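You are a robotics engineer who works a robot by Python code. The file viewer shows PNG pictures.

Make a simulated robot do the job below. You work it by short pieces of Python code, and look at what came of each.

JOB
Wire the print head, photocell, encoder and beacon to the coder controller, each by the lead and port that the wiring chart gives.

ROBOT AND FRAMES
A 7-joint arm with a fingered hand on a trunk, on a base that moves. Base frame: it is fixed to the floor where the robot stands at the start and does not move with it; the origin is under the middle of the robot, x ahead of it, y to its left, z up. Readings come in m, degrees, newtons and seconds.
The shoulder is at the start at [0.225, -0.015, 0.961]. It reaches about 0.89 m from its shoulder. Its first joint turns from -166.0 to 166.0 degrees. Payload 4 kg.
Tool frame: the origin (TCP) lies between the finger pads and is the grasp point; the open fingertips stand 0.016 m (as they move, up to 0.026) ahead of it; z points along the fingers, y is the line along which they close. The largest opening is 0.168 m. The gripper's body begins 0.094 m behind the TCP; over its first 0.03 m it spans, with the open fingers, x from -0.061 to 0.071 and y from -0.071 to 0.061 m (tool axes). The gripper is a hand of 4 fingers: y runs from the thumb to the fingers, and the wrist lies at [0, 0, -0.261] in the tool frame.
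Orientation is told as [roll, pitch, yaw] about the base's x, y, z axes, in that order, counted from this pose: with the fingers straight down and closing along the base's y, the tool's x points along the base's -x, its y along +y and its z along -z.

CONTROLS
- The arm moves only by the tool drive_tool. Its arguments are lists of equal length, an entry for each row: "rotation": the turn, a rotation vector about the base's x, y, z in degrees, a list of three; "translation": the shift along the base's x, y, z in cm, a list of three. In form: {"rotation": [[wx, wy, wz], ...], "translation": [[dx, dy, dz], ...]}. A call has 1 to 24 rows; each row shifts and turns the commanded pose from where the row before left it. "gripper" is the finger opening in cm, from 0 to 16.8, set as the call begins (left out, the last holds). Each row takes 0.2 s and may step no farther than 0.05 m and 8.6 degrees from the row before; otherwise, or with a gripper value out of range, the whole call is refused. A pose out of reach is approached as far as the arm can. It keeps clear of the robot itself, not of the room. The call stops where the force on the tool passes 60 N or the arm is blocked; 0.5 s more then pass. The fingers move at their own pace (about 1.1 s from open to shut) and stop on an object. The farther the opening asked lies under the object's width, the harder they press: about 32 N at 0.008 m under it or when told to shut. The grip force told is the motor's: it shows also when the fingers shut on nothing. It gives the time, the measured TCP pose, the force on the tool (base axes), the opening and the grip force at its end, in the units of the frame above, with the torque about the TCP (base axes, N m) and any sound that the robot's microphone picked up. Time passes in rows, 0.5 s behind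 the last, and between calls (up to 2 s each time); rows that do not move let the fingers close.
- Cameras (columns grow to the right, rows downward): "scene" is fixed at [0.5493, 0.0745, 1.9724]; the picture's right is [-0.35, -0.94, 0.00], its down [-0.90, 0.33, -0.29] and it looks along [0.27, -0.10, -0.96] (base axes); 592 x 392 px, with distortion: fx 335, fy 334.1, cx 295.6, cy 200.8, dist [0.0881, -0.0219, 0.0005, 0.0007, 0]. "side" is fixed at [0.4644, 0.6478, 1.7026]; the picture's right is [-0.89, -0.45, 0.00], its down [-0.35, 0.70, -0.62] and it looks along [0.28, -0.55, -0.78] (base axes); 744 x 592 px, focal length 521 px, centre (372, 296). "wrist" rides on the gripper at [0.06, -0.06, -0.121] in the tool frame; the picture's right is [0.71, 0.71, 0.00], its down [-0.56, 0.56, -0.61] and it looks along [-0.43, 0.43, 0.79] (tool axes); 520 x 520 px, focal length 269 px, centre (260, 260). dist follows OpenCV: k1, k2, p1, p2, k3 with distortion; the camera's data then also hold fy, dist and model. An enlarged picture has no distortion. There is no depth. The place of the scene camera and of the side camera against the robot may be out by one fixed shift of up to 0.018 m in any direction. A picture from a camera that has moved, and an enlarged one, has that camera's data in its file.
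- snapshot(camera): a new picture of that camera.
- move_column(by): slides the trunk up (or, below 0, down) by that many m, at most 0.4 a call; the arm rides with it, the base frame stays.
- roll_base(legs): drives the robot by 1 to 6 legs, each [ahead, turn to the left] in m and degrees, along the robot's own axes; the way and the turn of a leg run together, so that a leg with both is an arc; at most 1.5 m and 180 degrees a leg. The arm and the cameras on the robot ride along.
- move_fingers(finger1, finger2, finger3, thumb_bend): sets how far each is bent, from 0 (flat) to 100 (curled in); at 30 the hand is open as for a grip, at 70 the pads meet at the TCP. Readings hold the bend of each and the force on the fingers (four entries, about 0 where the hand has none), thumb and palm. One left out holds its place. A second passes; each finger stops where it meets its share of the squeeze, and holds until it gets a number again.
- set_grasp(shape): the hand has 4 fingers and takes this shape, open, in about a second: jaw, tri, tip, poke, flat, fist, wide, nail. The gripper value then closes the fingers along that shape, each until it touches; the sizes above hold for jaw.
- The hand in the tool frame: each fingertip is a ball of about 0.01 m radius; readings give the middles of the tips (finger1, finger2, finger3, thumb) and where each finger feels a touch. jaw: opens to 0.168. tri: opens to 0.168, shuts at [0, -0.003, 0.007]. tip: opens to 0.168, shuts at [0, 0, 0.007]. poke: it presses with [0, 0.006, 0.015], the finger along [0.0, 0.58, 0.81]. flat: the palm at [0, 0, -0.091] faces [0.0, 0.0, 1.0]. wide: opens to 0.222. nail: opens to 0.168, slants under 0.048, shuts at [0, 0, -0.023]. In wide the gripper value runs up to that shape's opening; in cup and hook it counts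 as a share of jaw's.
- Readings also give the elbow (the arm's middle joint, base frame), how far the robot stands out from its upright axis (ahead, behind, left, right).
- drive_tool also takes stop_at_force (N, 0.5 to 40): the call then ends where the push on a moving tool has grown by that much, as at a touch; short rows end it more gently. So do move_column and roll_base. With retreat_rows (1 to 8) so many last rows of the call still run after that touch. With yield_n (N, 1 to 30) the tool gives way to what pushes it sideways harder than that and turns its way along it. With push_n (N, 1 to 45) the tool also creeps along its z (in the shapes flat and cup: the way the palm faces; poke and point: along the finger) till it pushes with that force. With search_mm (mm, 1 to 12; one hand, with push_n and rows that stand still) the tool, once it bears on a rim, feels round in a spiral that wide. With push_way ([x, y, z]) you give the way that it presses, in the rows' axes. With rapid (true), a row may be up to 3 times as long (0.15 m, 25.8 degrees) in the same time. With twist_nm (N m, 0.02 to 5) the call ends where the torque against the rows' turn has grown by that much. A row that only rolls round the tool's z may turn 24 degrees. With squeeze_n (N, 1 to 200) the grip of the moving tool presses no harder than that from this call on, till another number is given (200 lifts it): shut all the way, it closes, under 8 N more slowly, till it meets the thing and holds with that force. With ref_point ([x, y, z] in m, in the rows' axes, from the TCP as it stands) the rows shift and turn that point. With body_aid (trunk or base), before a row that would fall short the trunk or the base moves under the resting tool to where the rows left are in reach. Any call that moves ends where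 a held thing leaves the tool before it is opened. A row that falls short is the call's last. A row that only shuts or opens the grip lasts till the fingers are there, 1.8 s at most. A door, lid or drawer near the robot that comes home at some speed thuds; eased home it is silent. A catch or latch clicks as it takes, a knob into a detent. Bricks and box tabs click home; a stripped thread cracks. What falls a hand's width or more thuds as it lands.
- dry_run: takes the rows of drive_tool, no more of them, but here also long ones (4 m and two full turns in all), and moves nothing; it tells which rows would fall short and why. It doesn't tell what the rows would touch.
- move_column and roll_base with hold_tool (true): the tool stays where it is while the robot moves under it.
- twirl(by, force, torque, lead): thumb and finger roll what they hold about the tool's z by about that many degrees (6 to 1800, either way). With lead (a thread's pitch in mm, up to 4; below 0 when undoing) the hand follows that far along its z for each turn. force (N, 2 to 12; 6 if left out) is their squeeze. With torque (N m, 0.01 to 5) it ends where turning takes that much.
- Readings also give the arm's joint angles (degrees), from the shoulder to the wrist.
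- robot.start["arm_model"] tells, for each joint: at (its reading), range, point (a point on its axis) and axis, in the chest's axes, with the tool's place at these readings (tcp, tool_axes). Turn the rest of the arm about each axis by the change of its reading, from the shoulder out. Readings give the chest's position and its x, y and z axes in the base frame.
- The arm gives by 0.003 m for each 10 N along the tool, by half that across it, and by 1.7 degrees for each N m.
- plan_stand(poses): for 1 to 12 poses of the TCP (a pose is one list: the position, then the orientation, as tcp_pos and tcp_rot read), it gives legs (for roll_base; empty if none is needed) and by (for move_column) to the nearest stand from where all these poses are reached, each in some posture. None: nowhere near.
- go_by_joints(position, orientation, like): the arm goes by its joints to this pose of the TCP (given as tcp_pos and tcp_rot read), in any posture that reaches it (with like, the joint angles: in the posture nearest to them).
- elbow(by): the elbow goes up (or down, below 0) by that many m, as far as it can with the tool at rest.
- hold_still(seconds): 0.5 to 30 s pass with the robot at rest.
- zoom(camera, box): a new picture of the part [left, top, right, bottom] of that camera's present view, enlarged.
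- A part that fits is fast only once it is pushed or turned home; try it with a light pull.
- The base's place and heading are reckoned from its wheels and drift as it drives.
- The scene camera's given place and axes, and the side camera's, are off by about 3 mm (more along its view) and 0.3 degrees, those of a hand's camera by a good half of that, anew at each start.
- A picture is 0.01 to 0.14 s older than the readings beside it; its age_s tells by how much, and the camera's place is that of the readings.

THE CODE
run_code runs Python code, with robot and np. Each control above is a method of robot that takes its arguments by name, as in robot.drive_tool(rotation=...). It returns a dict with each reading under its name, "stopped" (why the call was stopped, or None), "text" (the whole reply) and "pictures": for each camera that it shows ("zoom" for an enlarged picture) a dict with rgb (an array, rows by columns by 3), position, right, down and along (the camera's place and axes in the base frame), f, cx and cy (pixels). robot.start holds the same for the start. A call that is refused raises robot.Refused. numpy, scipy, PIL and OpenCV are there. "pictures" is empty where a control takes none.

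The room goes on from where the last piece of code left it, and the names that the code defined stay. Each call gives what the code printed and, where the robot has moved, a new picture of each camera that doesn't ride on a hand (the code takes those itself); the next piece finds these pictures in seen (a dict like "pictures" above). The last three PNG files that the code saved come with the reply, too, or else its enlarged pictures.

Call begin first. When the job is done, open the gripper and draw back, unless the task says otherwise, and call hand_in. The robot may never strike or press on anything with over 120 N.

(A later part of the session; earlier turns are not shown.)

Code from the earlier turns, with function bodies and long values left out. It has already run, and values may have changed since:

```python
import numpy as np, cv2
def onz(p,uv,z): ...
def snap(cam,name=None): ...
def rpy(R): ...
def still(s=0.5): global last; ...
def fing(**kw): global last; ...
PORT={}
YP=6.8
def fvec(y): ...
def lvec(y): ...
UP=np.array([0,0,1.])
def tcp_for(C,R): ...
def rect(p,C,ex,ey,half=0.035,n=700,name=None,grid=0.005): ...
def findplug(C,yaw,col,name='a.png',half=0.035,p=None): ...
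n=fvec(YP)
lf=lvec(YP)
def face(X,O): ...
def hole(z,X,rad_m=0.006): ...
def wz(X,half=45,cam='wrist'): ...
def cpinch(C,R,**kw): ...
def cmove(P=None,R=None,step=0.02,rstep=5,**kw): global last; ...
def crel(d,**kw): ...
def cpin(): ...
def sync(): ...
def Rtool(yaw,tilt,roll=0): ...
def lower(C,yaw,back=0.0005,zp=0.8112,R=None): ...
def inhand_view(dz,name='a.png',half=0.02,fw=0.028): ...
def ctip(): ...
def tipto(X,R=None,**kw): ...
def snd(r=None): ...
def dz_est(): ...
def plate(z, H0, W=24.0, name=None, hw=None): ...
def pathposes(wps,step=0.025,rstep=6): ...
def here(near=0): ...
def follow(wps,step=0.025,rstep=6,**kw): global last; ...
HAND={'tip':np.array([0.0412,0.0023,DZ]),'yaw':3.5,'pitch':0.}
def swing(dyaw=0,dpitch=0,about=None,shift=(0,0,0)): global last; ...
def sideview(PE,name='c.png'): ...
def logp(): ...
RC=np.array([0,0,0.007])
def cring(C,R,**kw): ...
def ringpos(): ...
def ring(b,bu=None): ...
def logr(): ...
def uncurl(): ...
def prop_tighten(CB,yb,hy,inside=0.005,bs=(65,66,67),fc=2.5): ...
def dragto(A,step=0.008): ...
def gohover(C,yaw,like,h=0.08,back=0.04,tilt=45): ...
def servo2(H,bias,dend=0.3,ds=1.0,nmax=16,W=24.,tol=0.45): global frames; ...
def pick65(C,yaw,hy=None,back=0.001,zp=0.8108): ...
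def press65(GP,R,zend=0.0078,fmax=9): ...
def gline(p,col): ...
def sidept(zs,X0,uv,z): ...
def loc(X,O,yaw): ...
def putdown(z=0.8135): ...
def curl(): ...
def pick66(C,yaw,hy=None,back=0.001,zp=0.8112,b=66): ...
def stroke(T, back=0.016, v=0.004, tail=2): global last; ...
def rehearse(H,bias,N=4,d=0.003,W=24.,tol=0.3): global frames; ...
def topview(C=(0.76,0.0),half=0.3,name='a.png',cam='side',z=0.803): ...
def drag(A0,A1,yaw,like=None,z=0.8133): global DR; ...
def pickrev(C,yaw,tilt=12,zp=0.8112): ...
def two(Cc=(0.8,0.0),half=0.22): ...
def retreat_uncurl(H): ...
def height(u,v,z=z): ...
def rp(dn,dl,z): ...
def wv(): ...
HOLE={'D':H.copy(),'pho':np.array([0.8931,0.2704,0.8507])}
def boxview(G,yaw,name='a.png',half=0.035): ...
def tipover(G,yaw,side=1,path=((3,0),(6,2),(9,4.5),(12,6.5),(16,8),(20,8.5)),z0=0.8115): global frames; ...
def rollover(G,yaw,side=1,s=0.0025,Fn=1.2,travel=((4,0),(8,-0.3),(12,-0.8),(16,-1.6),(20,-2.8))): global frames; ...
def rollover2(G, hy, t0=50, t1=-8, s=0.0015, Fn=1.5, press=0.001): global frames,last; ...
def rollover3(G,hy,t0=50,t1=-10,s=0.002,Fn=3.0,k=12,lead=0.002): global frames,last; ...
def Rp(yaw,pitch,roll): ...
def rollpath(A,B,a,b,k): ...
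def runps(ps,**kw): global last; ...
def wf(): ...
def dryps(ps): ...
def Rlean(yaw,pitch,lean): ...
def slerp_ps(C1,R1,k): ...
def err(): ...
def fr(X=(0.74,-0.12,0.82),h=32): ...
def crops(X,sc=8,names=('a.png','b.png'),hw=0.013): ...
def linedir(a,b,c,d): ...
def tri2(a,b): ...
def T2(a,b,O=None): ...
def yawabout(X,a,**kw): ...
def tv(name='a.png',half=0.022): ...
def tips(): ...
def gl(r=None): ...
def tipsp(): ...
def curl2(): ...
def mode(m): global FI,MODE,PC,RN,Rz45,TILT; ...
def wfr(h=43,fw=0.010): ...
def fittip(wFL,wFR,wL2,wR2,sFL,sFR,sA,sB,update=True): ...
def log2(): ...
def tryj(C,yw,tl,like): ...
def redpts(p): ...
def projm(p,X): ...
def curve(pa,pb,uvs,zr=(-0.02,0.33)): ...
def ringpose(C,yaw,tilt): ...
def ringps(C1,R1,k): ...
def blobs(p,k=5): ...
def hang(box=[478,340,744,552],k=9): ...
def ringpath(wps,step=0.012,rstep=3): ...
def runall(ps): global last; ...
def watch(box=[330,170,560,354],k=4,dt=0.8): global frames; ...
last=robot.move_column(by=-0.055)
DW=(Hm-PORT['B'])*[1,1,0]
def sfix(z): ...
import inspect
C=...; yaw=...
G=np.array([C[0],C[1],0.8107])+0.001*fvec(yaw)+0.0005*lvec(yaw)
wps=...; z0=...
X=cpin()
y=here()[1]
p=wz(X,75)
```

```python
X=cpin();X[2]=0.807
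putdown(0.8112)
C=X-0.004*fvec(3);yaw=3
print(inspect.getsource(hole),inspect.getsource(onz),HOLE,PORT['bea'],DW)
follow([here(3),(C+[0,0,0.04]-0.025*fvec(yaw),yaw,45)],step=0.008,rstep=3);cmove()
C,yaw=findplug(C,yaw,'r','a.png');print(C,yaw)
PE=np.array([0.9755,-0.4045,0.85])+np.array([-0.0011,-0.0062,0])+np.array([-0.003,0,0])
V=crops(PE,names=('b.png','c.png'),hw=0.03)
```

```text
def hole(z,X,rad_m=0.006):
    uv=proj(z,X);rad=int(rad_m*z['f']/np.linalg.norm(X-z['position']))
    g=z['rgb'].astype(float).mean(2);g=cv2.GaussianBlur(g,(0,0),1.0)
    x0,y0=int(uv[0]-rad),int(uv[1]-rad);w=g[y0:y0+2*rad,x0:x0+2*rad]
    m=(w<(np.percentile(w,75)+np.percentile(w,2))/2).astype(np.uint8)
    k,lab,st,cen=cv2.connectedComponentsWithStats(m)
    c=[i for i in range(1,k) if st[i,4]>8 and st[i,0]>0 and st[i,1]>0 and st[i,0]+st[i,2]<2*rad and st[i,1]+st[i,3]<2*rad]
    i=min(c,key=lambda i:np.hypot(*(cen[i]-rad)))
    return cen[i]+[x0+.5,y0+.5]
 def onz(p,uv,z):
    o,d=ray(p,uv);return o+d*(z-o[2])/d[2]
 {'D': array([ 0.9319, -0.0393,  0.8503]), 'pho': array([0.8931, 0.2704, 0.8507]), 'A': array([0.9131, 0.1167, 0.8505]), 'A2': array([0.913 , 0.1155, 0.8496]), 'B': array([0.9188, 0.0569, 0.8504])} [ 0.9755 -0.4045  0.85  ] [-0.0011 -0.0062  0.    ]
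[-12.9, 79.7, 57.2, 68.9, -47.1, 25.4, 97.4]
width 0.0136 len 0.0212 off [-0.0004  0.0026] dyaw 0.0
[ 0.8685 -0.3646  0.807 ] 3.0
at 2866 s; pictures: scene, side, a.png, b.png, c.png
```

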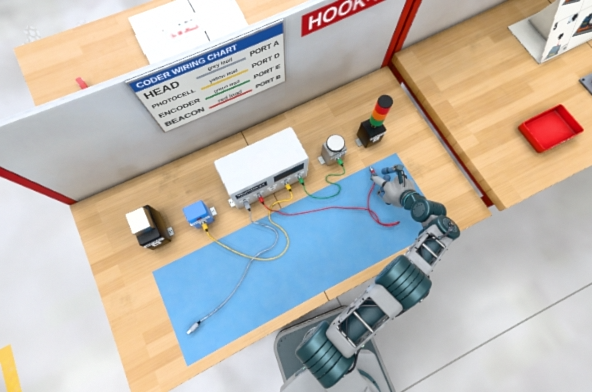

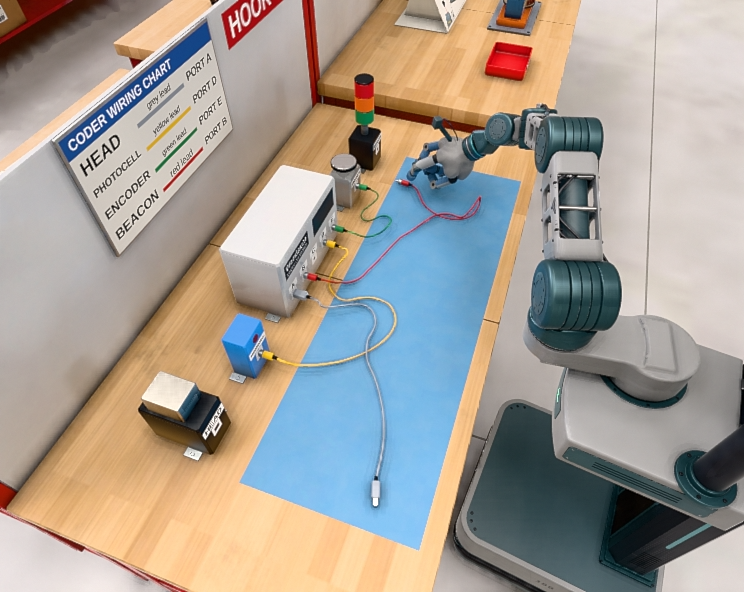

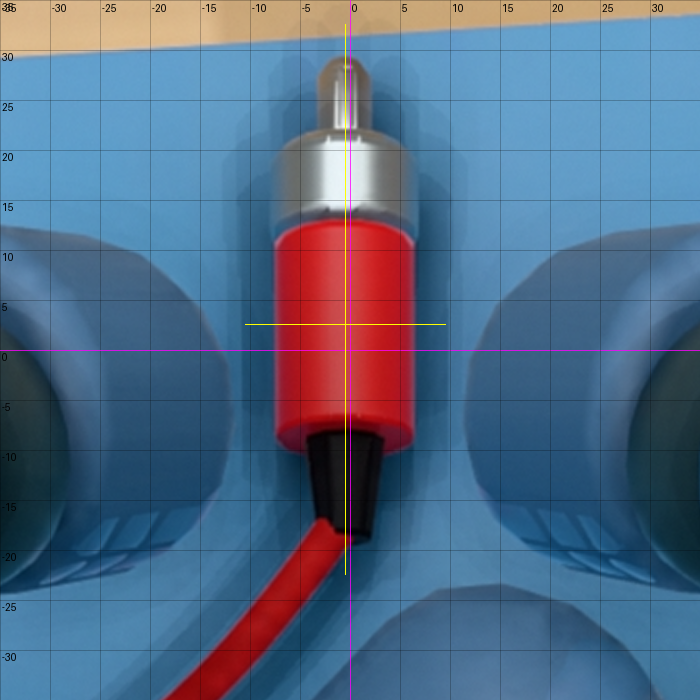

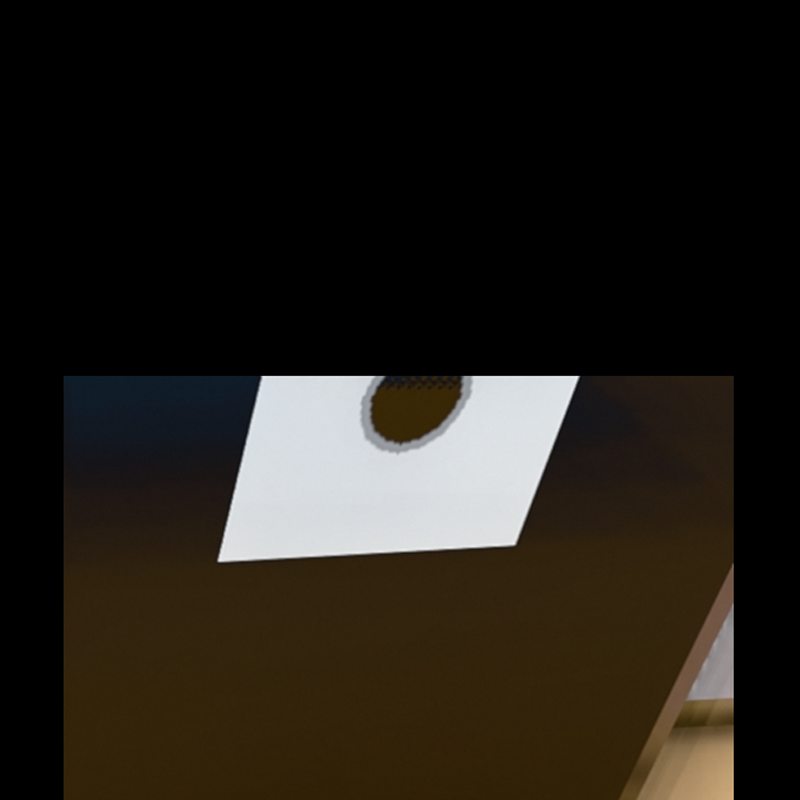

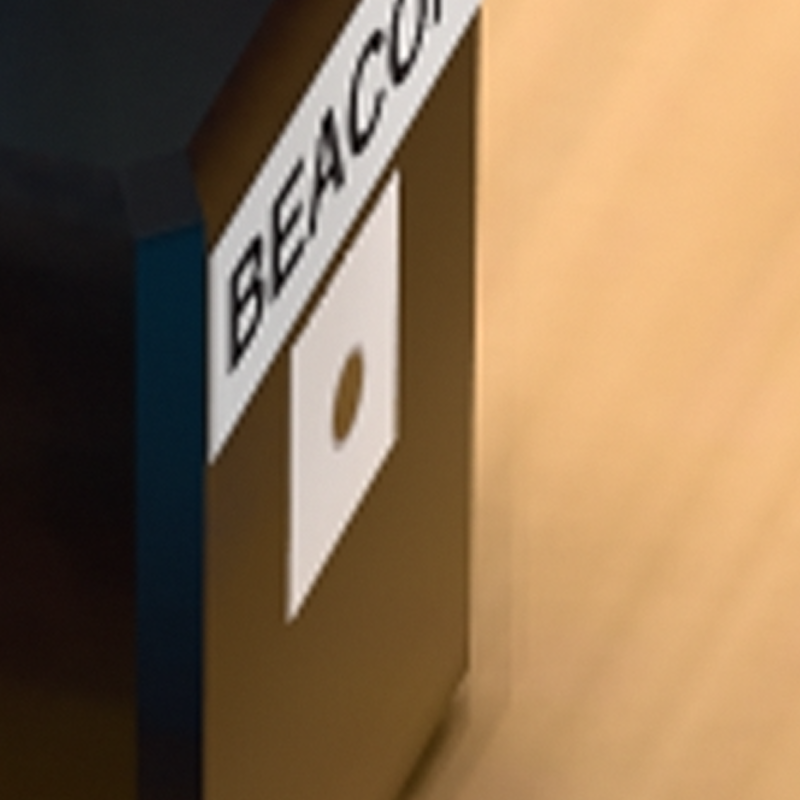

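```python
follow([here(3),(PE-0.06*n+0.01*UP,YP,45)],step=0.012,rstep=3);cmove()
z=wz(PE,43);PE=onz(z,hole(z,PE,0.012),0.85);print(PE)
PE=plate(wz(PE,43),PE,name='a.png');print(PE)
V=crops(PE,names=('b.png','c.png'),hw=0.02)
H=PE.copy()
ps=[(tcp_for(PE-0.02*n+0.004*UP,Rtool(YP-8,45)),Rtool(YP-8,45))]
r=dryps(pathposes([here(3),(PE-0.02*n+0.004*UP,YP-8,45)],0.01,3))
for y,tl in ((YP,66),(YP,78)):
    R=Rtool(y,tl);print(robot.plan_stand(poses=[list(rp(-30,0,0.85)-R@RC)+list(map(float,rpy(R)))])['text'])
print(last['joint angles'])
```

```text
[10.8, 48.9, 67.8, 45.5, -50.4, 32.7, 109.6]
[ 0.971  -0.4127  0.85  ]
[ 0.9717 -0.4126  0.8494]
every row is in reach
fingertips at the last pose, as now bent (base frame): [[0.956, -0.433, 0.858], [0.911, -0.396, 0.9], [0.929, -0.426, 0.876], [0.956, -0.396, 0.857]]
legs: []
by: 0.0
legs: []
by: 0.0
[10.7, 49.0, 67.8, 45.5, -50.4, 32.6, 109.5]
at 2868 s; pictures: scene, side, a.png, b.png, c.png
```

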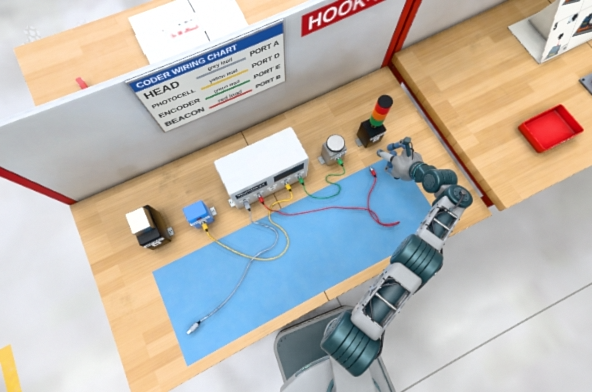

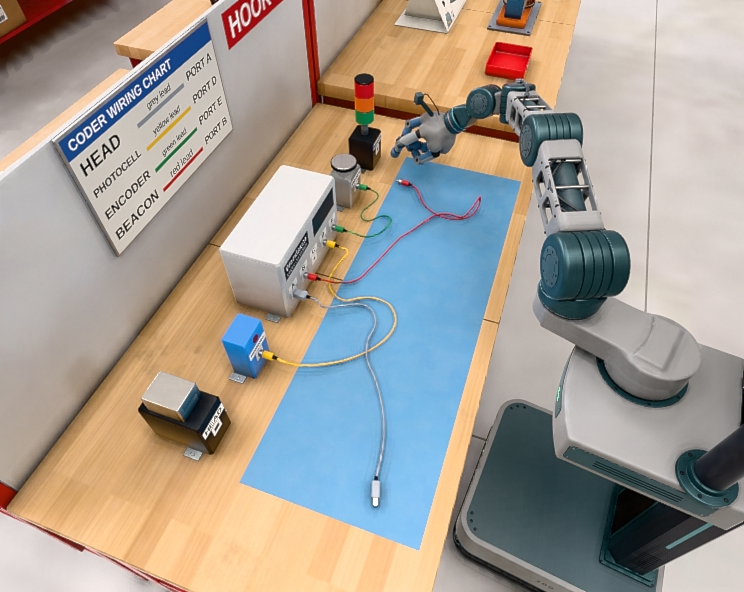

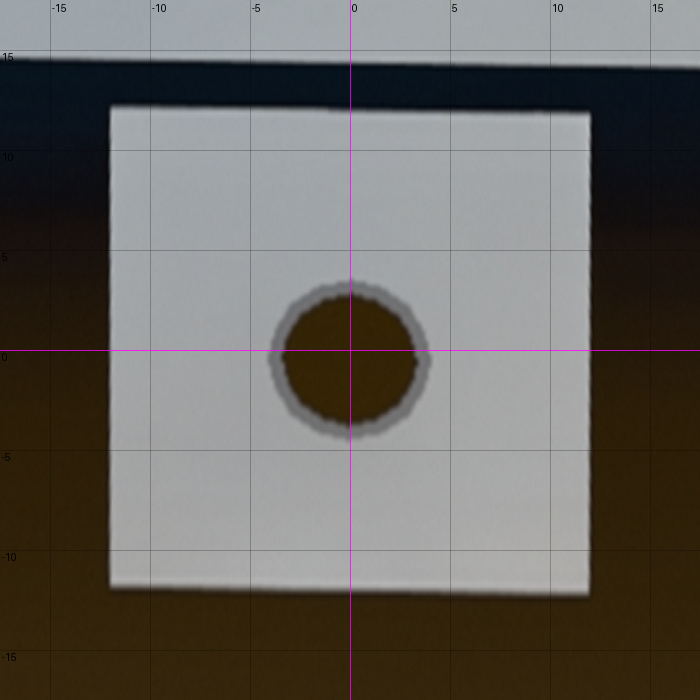

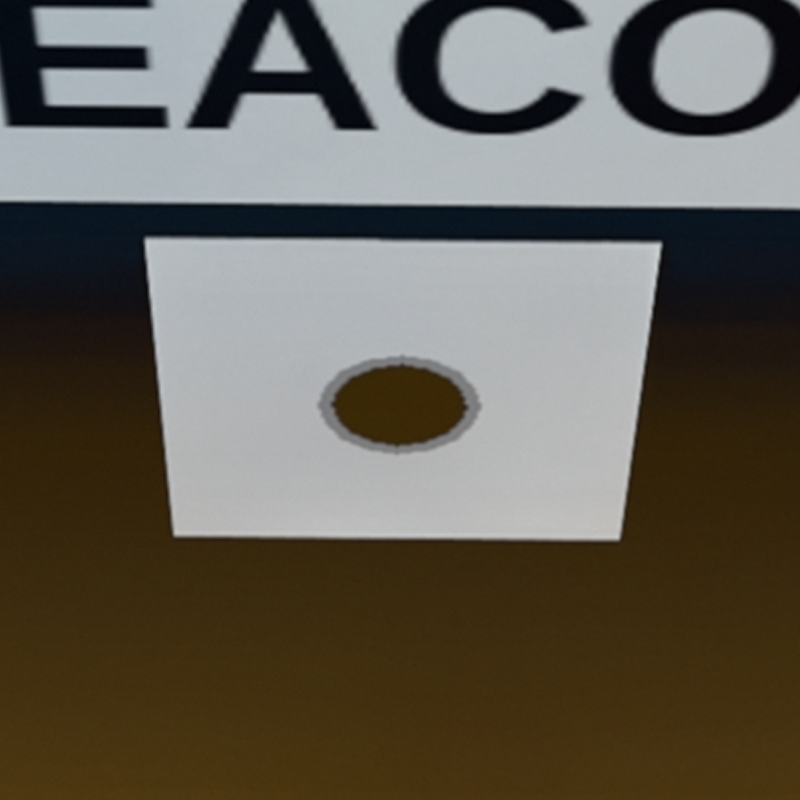

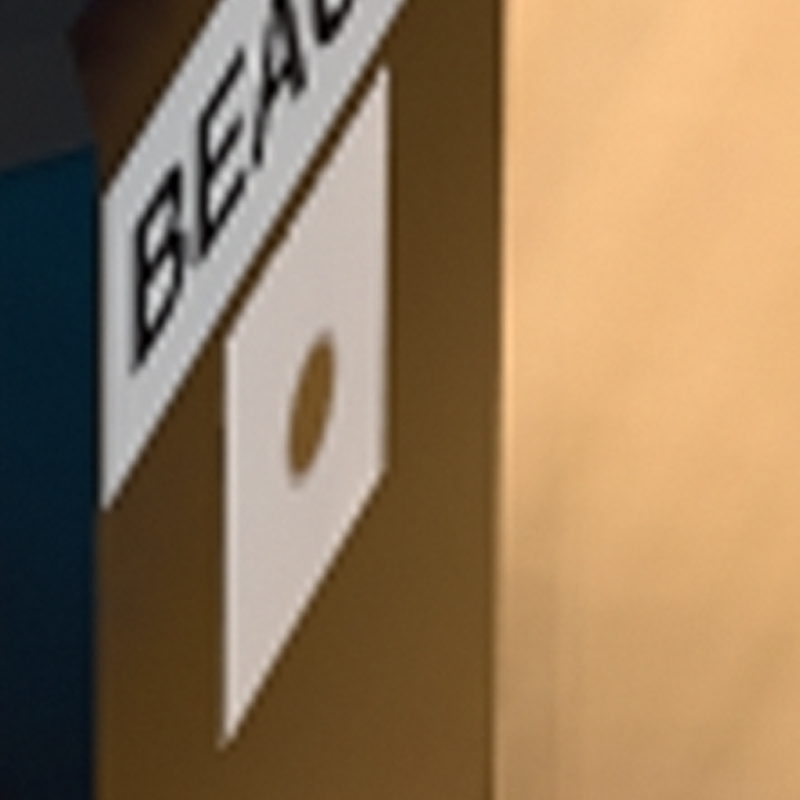

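```python
HOLE['bea']=PE.copy()
follow([here(3),(C+[0,0,0.04]-0.022*fvec(yaw),yaw,45)],step=0.012,rstep=3);cmove()
C,yaw=findplug(C,yaw,'r','a.png');print(C,yaw)
lower(C,yaw,back=0.001,zp=0.8108)
p=wz(C,75);rect(p,C,-lvec(yaw),fvec(yaw),half=0.035,name='b.png');print(cpin())
```

```text
[-12.9, 79.3, 57.9, 68.2, -47.3, 24.9, 97.7]
width 0.0133 len 0.0206 off [ 0.0007 -0.0014] dyaw 0.0
[ 0.8671 -0.3654  0.807 ] 3.0
offset [ 0.3 -0.1  1.3] [0.6 0.5 0.5]
bend [62.0, 62.0] a [26.9 -0.8  6.6] b [  0.7 -25.6   6.8] F [0.1, 0.0, 0.1, 0.0, 0.0, 0.0] zw 0.8146 0.8139 W [-0.2  0.2 -0.2]
[ 0.8661 -0.3655  0.8095]
at 2876 s; pictures: scene, side, a.png, b.png
```

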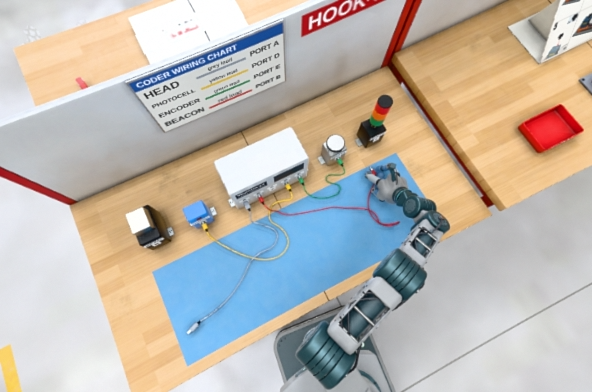

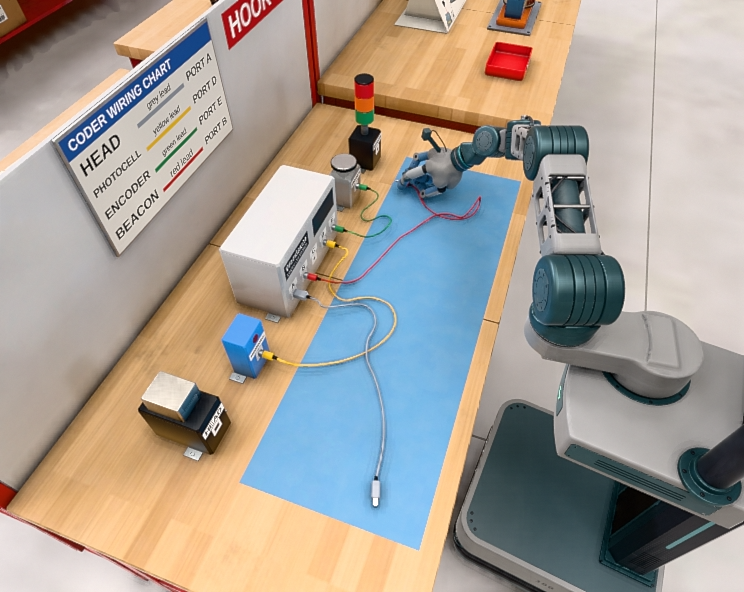

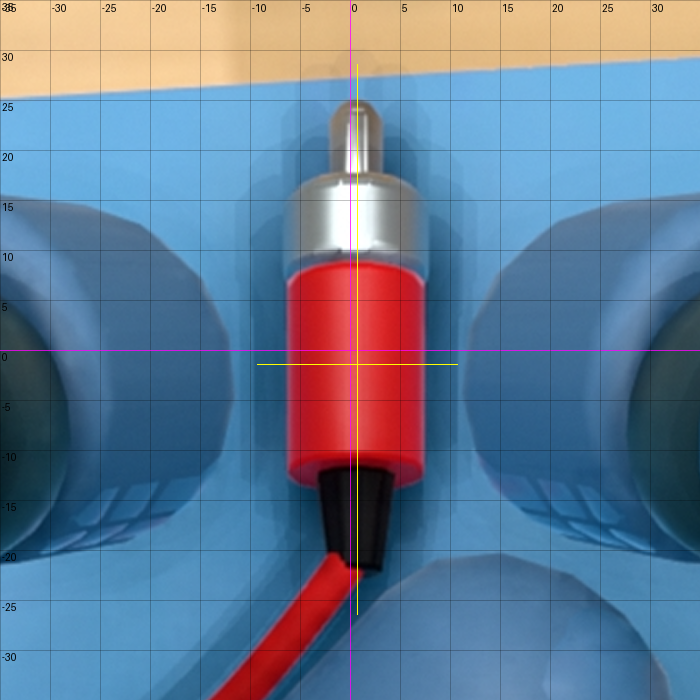

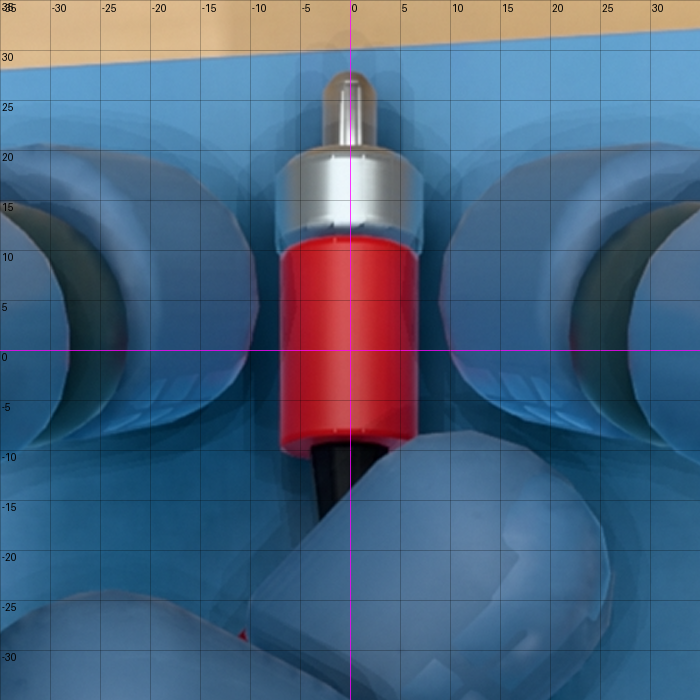

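```python
crel(0.0013*fvec(yaw)+[0,0,-0.0003]);gl()
fing(finger1=64,thumb_bend=64);gl()
fing(finger1=66,thumb_bend=66);r=last
crel([0,0,0.008],step=0.004);gl(r);gl();still(1.0);gl()
DZ=dz_est();inhand_view(DZ);print(DZ)
```

```text
bend [62.0, 62.0] a [26.9 -0.8  6.6] b [  0.7 -25.6   6.8] F [0.1, 0.0, 0.1, 0.1, 0.0, 0.1] zw 0.8148 0.8140 W [-0.1 -0.4  0.1]
bend [64.0, 64.0] a [21.8  0.6  7.2] b [  0.7 -22.3   6.4] F [0.1, 0.0, 0.1, 0.0, 0.0, 0.1] zw 0.8106 0.8121 W [ 0.9 -0.3  0.5]
bend [65.0, 65.0] a [20.2 -0.1  8. ] b [  0.1 -17.3   5.2] F [10.0, 0.0, 0.0, 0.0, 10.2, 0.0] zw 0.8116 0.8122 | t0 [-1.   6.8 -2.4] | t3 [ 0.7 -6.4 -2.2] W [0.6 0.4 2.7]
bend [65.0, 65.0] a [20.2 -0.1  8. ] b [ -0.1 -15.9   5.1] F [9.8, 0.0, 0.0, 0.0, 9.8, 0.0] zw 0.8174 0.8172 | t0 [-1.   5.6 -2.7] | t3 [ 3.3 -6.  -3. ] W [ 0.2 -0.1 -0. ]
bend [65.0, 65.0] a [20.2 -0.1  8. ] b [ -0.1 -15.9   5.1] F [9.9, 0.0, 0.1, 0.0, 9.8, 0.0] zw 0.8172 0.8171 | t0 [-1.6  7.4 -2.6] | t3 [ 3.6 -6.3 -3.1] W [ 1.4  0.3 -0.8]
pad mid [ 0.0137 -0.0014  0.0044] alpha 23.0
-0.0009986389899238664
at 2882 s; pictures: scene, side, a.png
```

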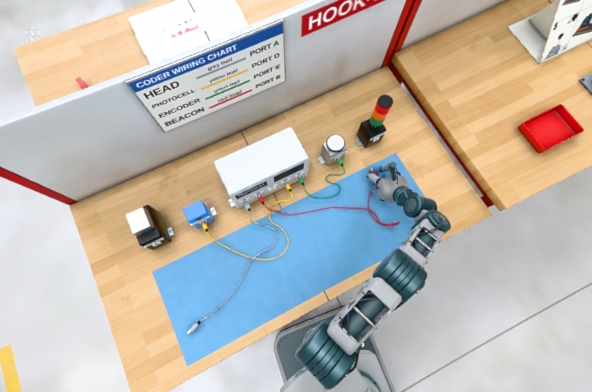

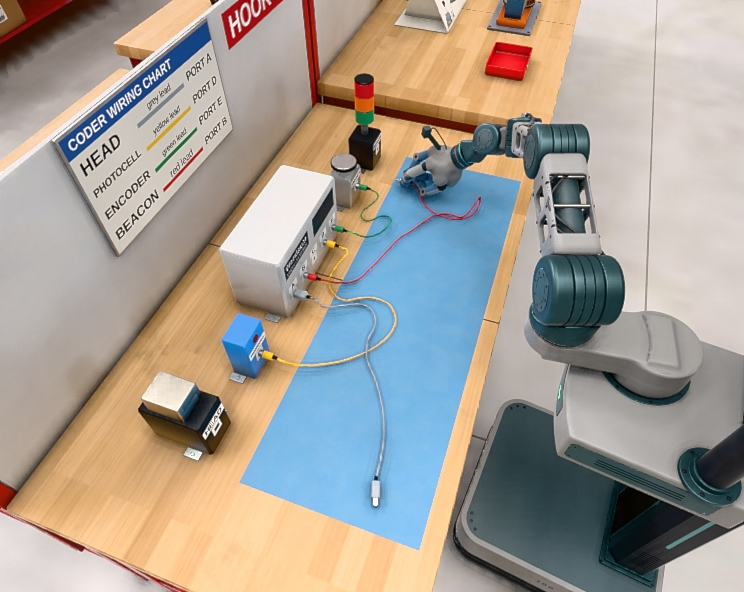

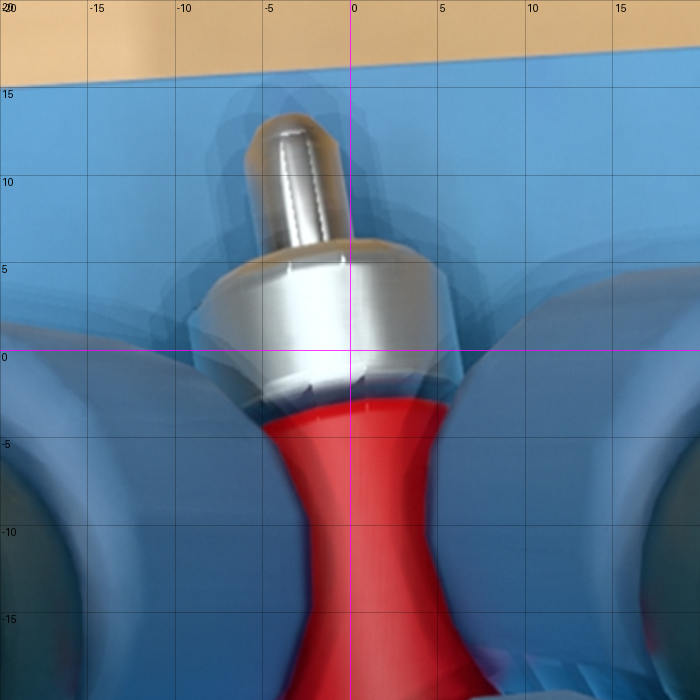

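```python
HAND.update(tip=np.array([0.028+0.0135-0.001,0.0036,-0.0008]),yaw=9.5,pitch=0.,roll=0.)
G=PE-0.06*n;G[2]=0.854
follow([here(3),(cpin()+[0.01,-0.01,0.02],3,45),(G,YP-9.5,45)],step=0.007,rstep=2.5);gl()
tipto(PE-0.02*n);sync();gl()
DZ=dz_est();inhand_view(DZ,name='c.png');print(DZ)
tipto(PE-0.007*n,step=0.004);gl()
V=crops(PE-0.008*n,hw=0.018);print(face(plate(wz(PE,43),PE),PE))
```

```text
[-0.8, 60.2, 65.9, 51.3, -41.7, 27.0, 109.7]
bend [65.0, 65.0] a [20.2 -0.1  8. ] b [ -0.1 -15.9   5.1] F [9.7, 0.0, 0.0, 0.0, 9.6, 0.0] zw 0.8540 0.8538 | t0 [-0.2  5.8 -2.8] | t3 [ 2.9 -4.8 -2.7] W [ 0.7 -0.3  0. ]
bend [65.0, 65.0] a [20.2 -0.1  8. ] b [ -0.1 -15.9   5.1] F [9.7, 0.1, 0.0, 0.0, 9.5, 0.1] zw 0.8530 0.8528 | t0 [-1.3  6.2 -2.9] | t3 [ 4.1 -5.7 -3.3] W [-0.3 -0.4 -0.2]
pad mid [ 0.0137 -0.0014  0.0044] alpha 24.8
-0.0013949881545291323
bend [65.0, 65.0] a [20.2 -0.1  8. ] b [ -0.1 -15.9   5.1] F [9.7, 0.0, 0.0, 0.0, 9.7, 0.1] zw 0.8547 0.8545 | t0 [-0.6  6.4 -2.5] | t3 [ 3.  -5.4 -3.3] W [ 0.1  0.  -0.3]
[ 0.7 -0.3  1.1]
at 2888 s; pictures: scene, side, c.png, a.png, b.png
```

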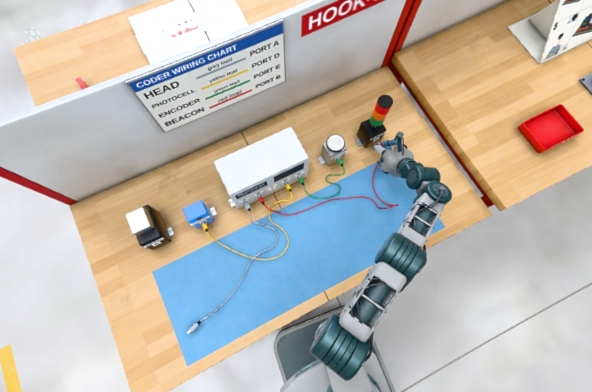

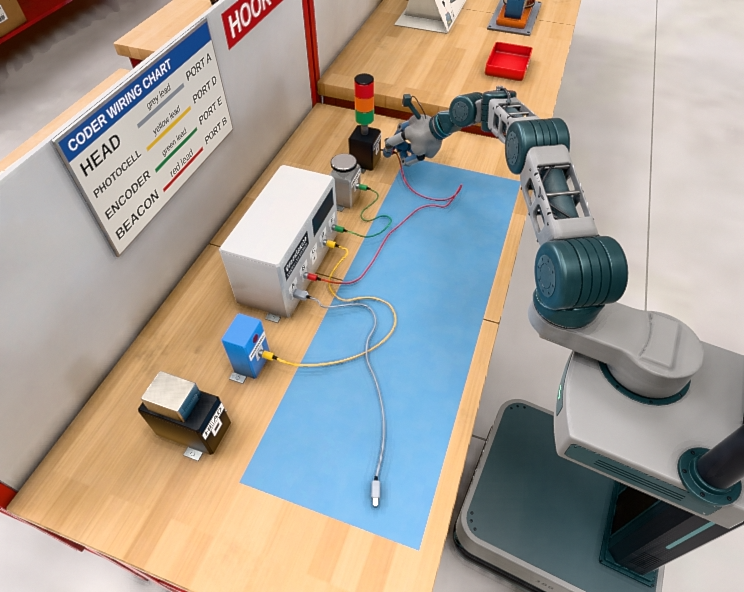

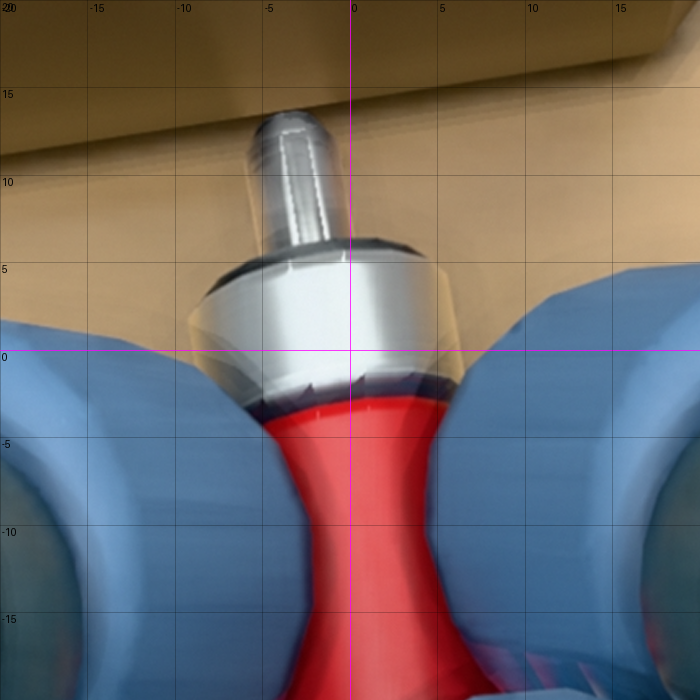

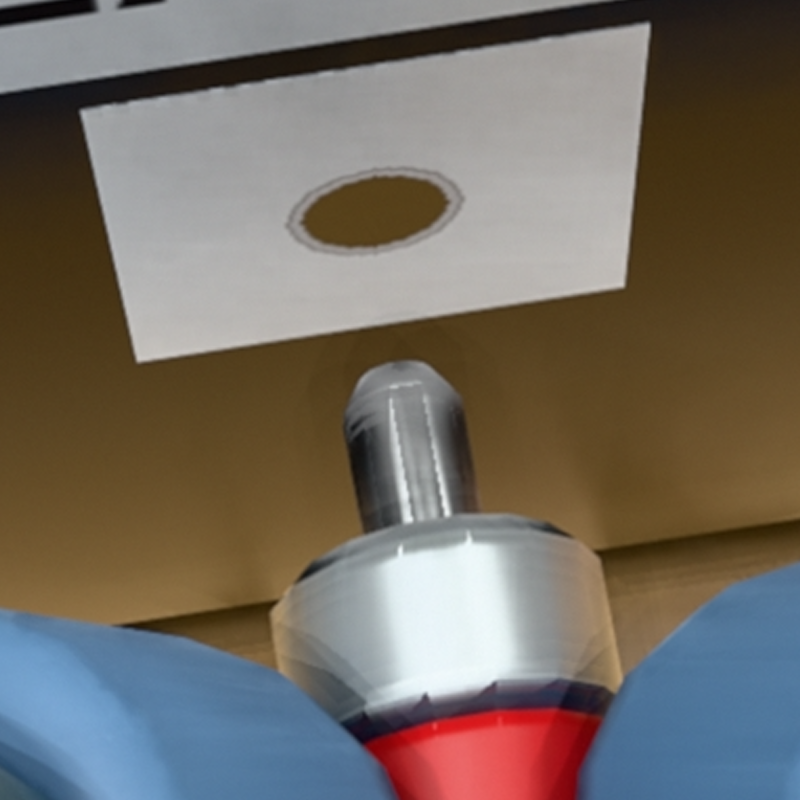

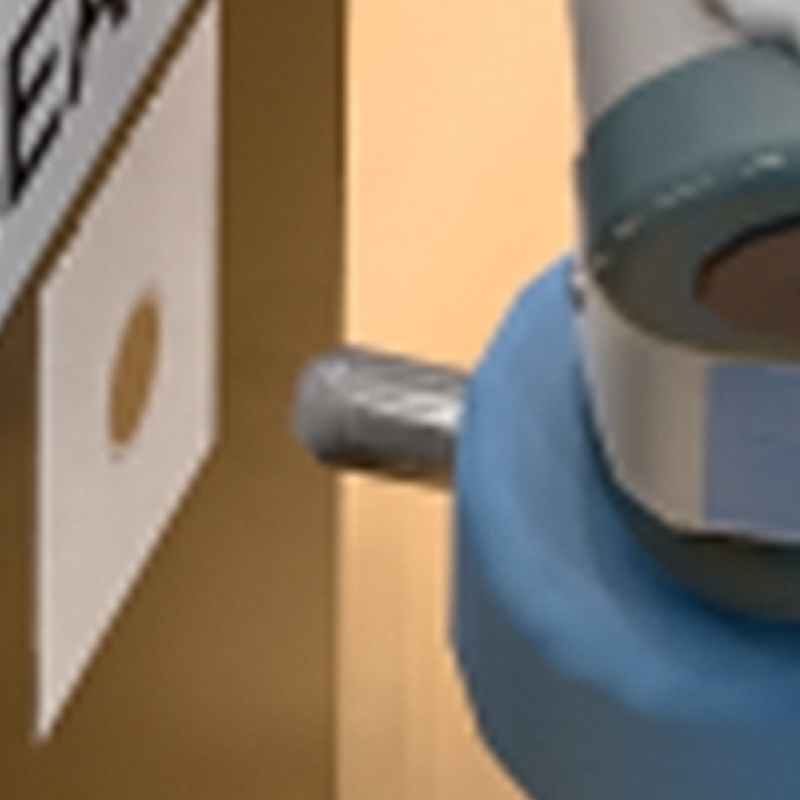

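```python
Hh=T2((376,211),(134,372));Tt=T2((400,376),(306,398));print('tip-hole',face(Tt,Hh),'model',face(ctip(),PE))
v=linedir((400,376),(420,520),(306,398),(455,428));print('yaw',np.degrees(np.arctan2(v@lf,v@n)),'pitch',np.degrees(np.arcsin(v[2])))
T=PE+0.0005*UP
stroke(T-0.003*n,back=0.012)
V=crops(PE-0.003*n,hw=0.014);gl()
print(face(ctip(),PE),face(plate(wz(PE,43),PE),PE))
```

```text
[ 2.7 -0.6 -3.3] miss [ 2.2 -0.1  1.1]
[-5.8 -0.3 -2.4] miss [ 2.4 -0.   1.1]
tip-hole [-8.5  0.3  0.9] model [-7. -0.  0.]
yaw -1.8983266328329211 pitch -2.7554415741647604
bend [65.0, 65.0] a [20.2 -0.1  8. ] b [ -0.1 -15.9   5.1] F [9.7, 0.1, 0.0, 0.0, 9.6, 0.0] zw 0.8554 0.8552 | t0 [-1.3  7.1 -2.4] | t3 [ 2.4 -6.2 -3.1] W [ 0.4  0.6 -0.1]
[-3.   0.   0.5] [ 1.8  0.6 -0.2]
at 2890 s; pictures: scene, side, a.png, b.png
```

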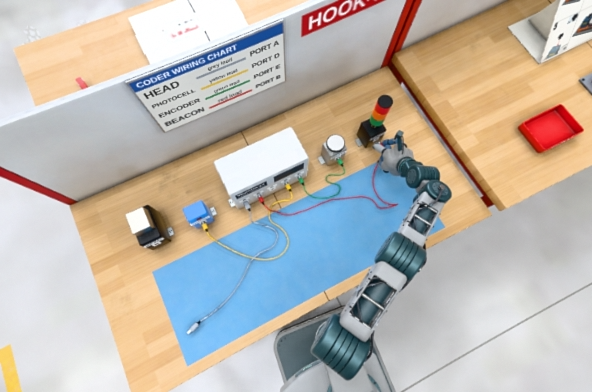

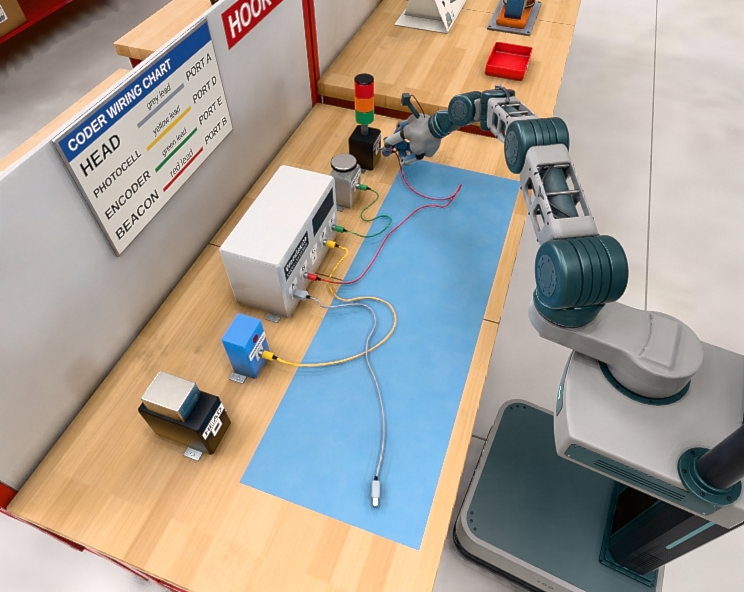

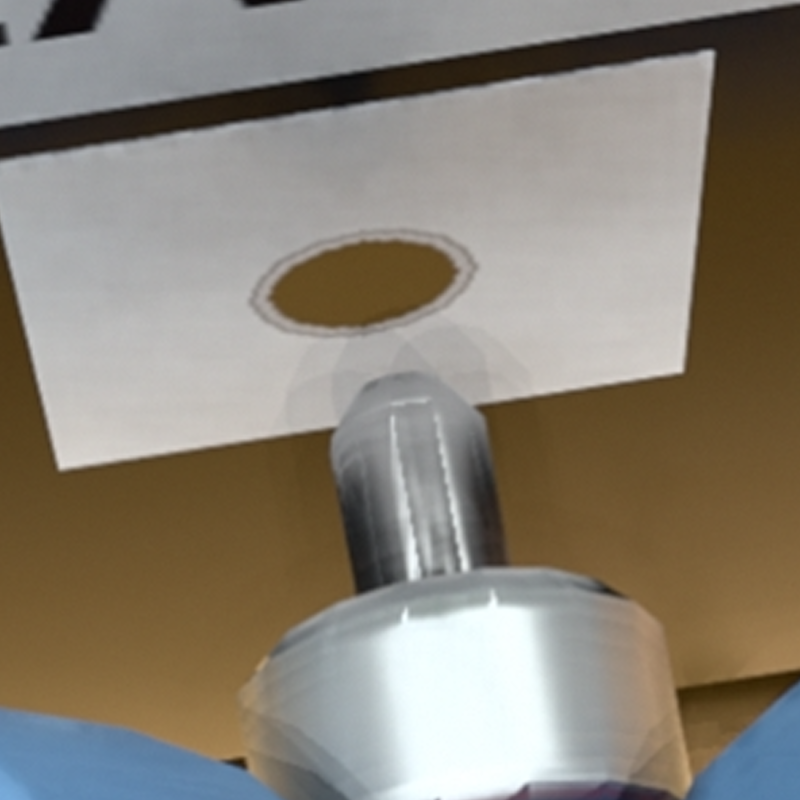

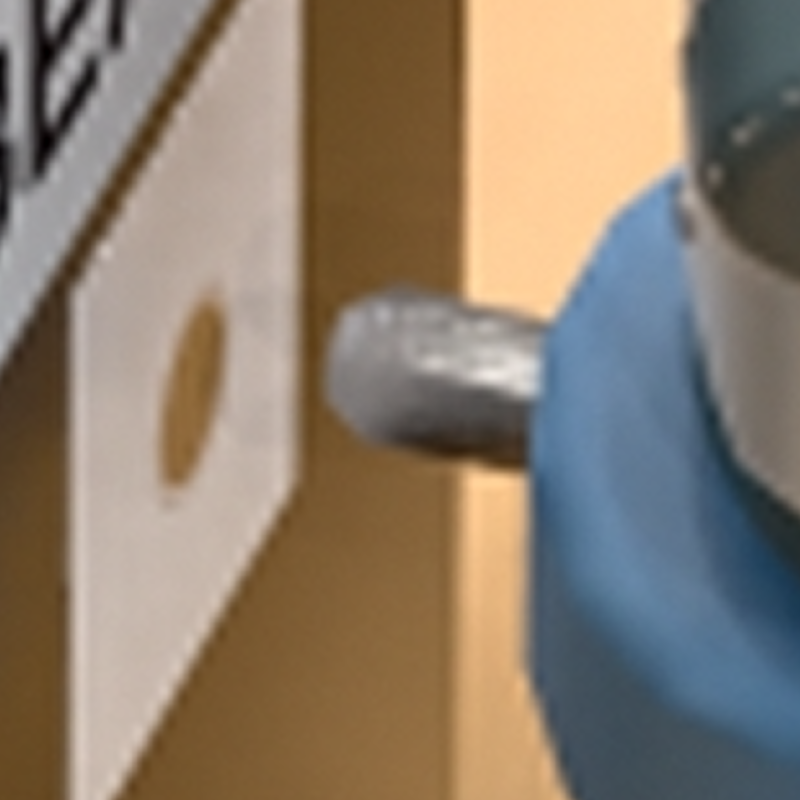

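```python
Hh=T2((364,283),(193,393));Tt=T2((403,393),(342,358));print('tip-hole',face(Tt,Hh))
bias=np.array([-0.8,0,2.0])
T=rehearse(PE+0.001*n,bias,N=4,tol=0.0);print(face(T,PE))
```

```text
[ 2.6  0.4 -2.3] miss [ 2.  -0.   0.9]
[-2.8 -0.1  0.1] miss [ 2.  -0.   0.9]
tip-hole [-5.4 -0.6  2.4]
err [-0.5 -0.1 -0.8] grip 9.7 9.5 a 22.9
err [ 0.5 -0.6  0. ] grip 9.8 9.5 a 20.9
err [0.4 0.7 0.6] grip 9.6 9.5 a 25.6
err [ 0.  -0.7  0.4] grip 9.6 9.5 a 22.7
[ 1.8  0.5 -1.8]
at 2898 s; pictures: scene, side, a.png
```

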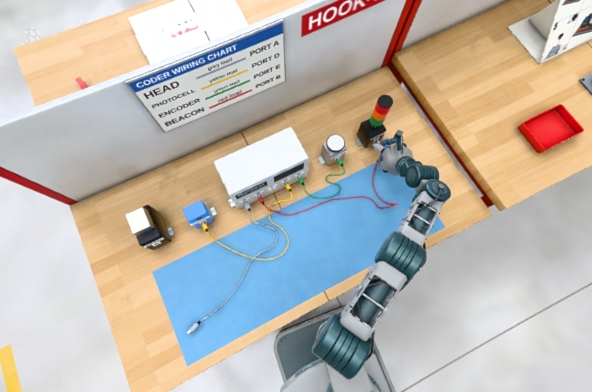

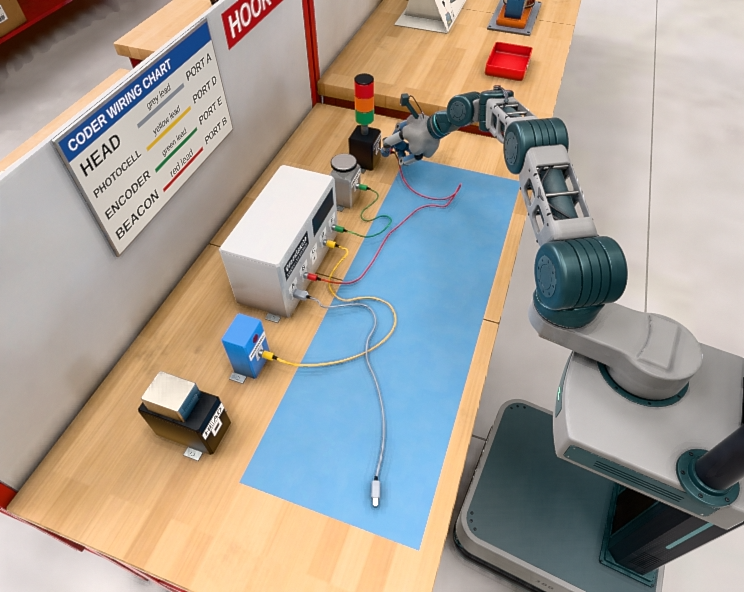

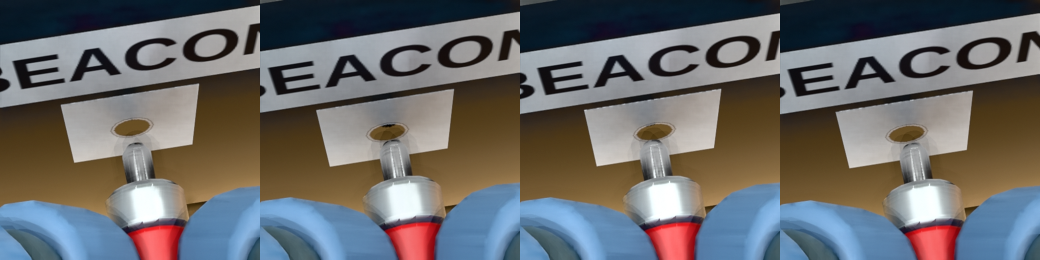

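```python
T=PE+0.0018*n+0.0003*lf-0.0016*UP
stroke(T+0.0063*n,back=0.020,v=0.005,tail=0);r=last
fing(finger1=62,thumb_bend=62);gl(r);gl();print(r.get('sound'),snd())
V=crops(PE-0.012*n,hw=0.025)
```

```text
bend [65.0, 65.0] a [20.5  0.6  7.3] b [ -0.3 -15.5   4.2] F [9.6, 0.0, 0.0, 0.0, 12.0, 0.0] zw 0.8527 0.8526 | t0 [ 0.2  7.4 -2.7] | t3 [ 6.9 -6.1 -3.9] W [-5.9  1.3 -0. ]
bend [62.0, 62.0] a [26.1  0.4  6.7] b [ -0.3 -26.1   7.5] F [0.0, 0.1, 0.0, 0.0, 0.1, 0.0] zw 0.8562 0.8557 W [-0.1 -0.3  0.1]
None []
at 2902 s; pictures: scene, side, a.png, b.png
```

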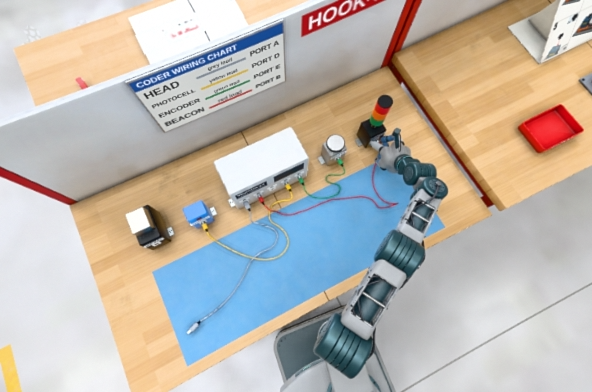

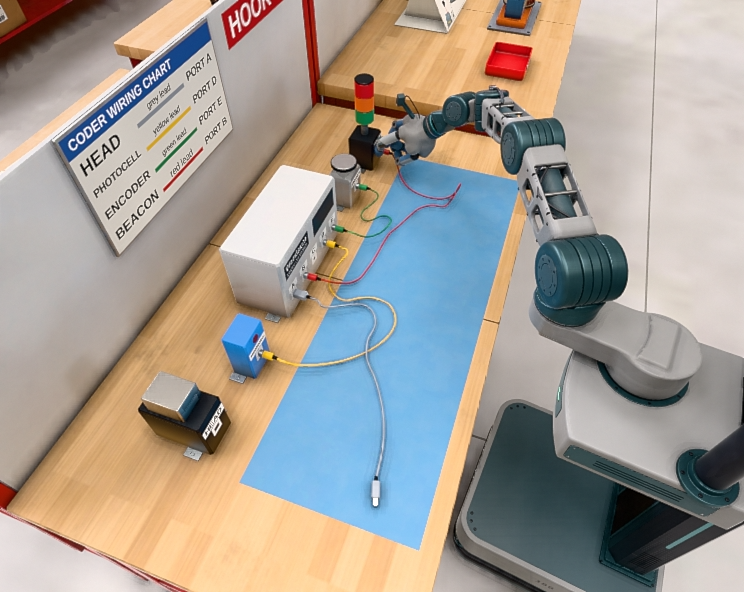

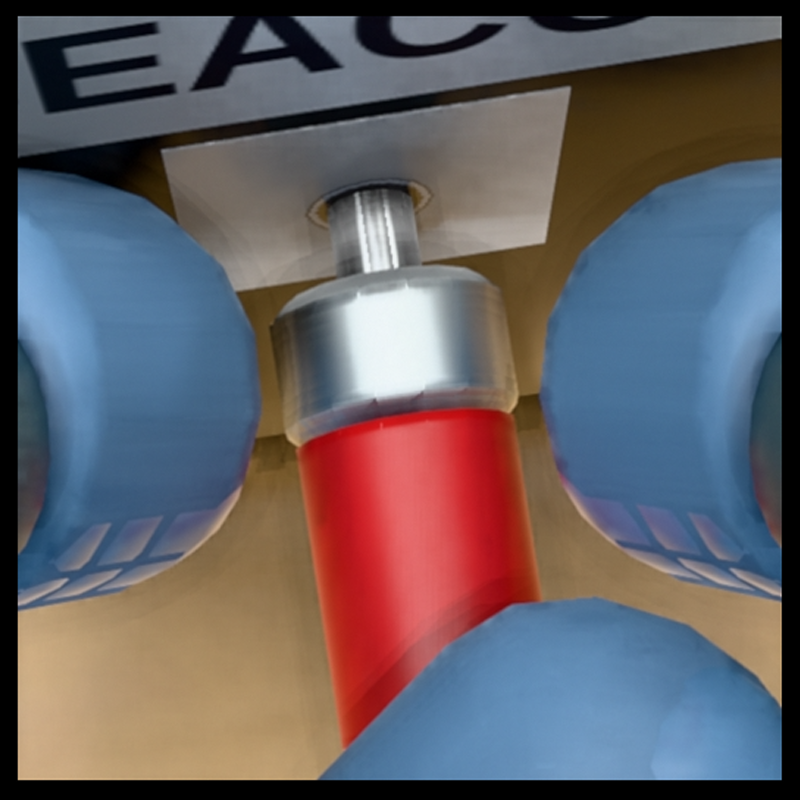

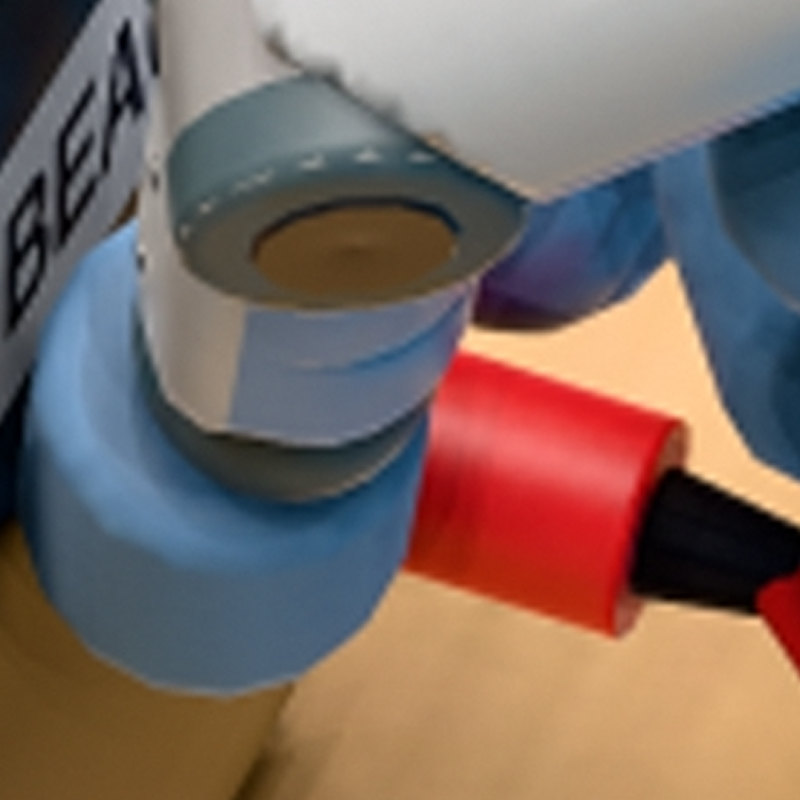

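```python
H=PE+0.001*n+0.0003*lf+0.0003*UP
retreat_uncurl(H)
V=crops(PE-0.04*n,hw=0.05);snap('wrist','c.png');
```

```text
[62.0, 66.0, 62.0, 62.0]
at 2909 s; pictures: scene, side, a.png, b.png, c.png
```

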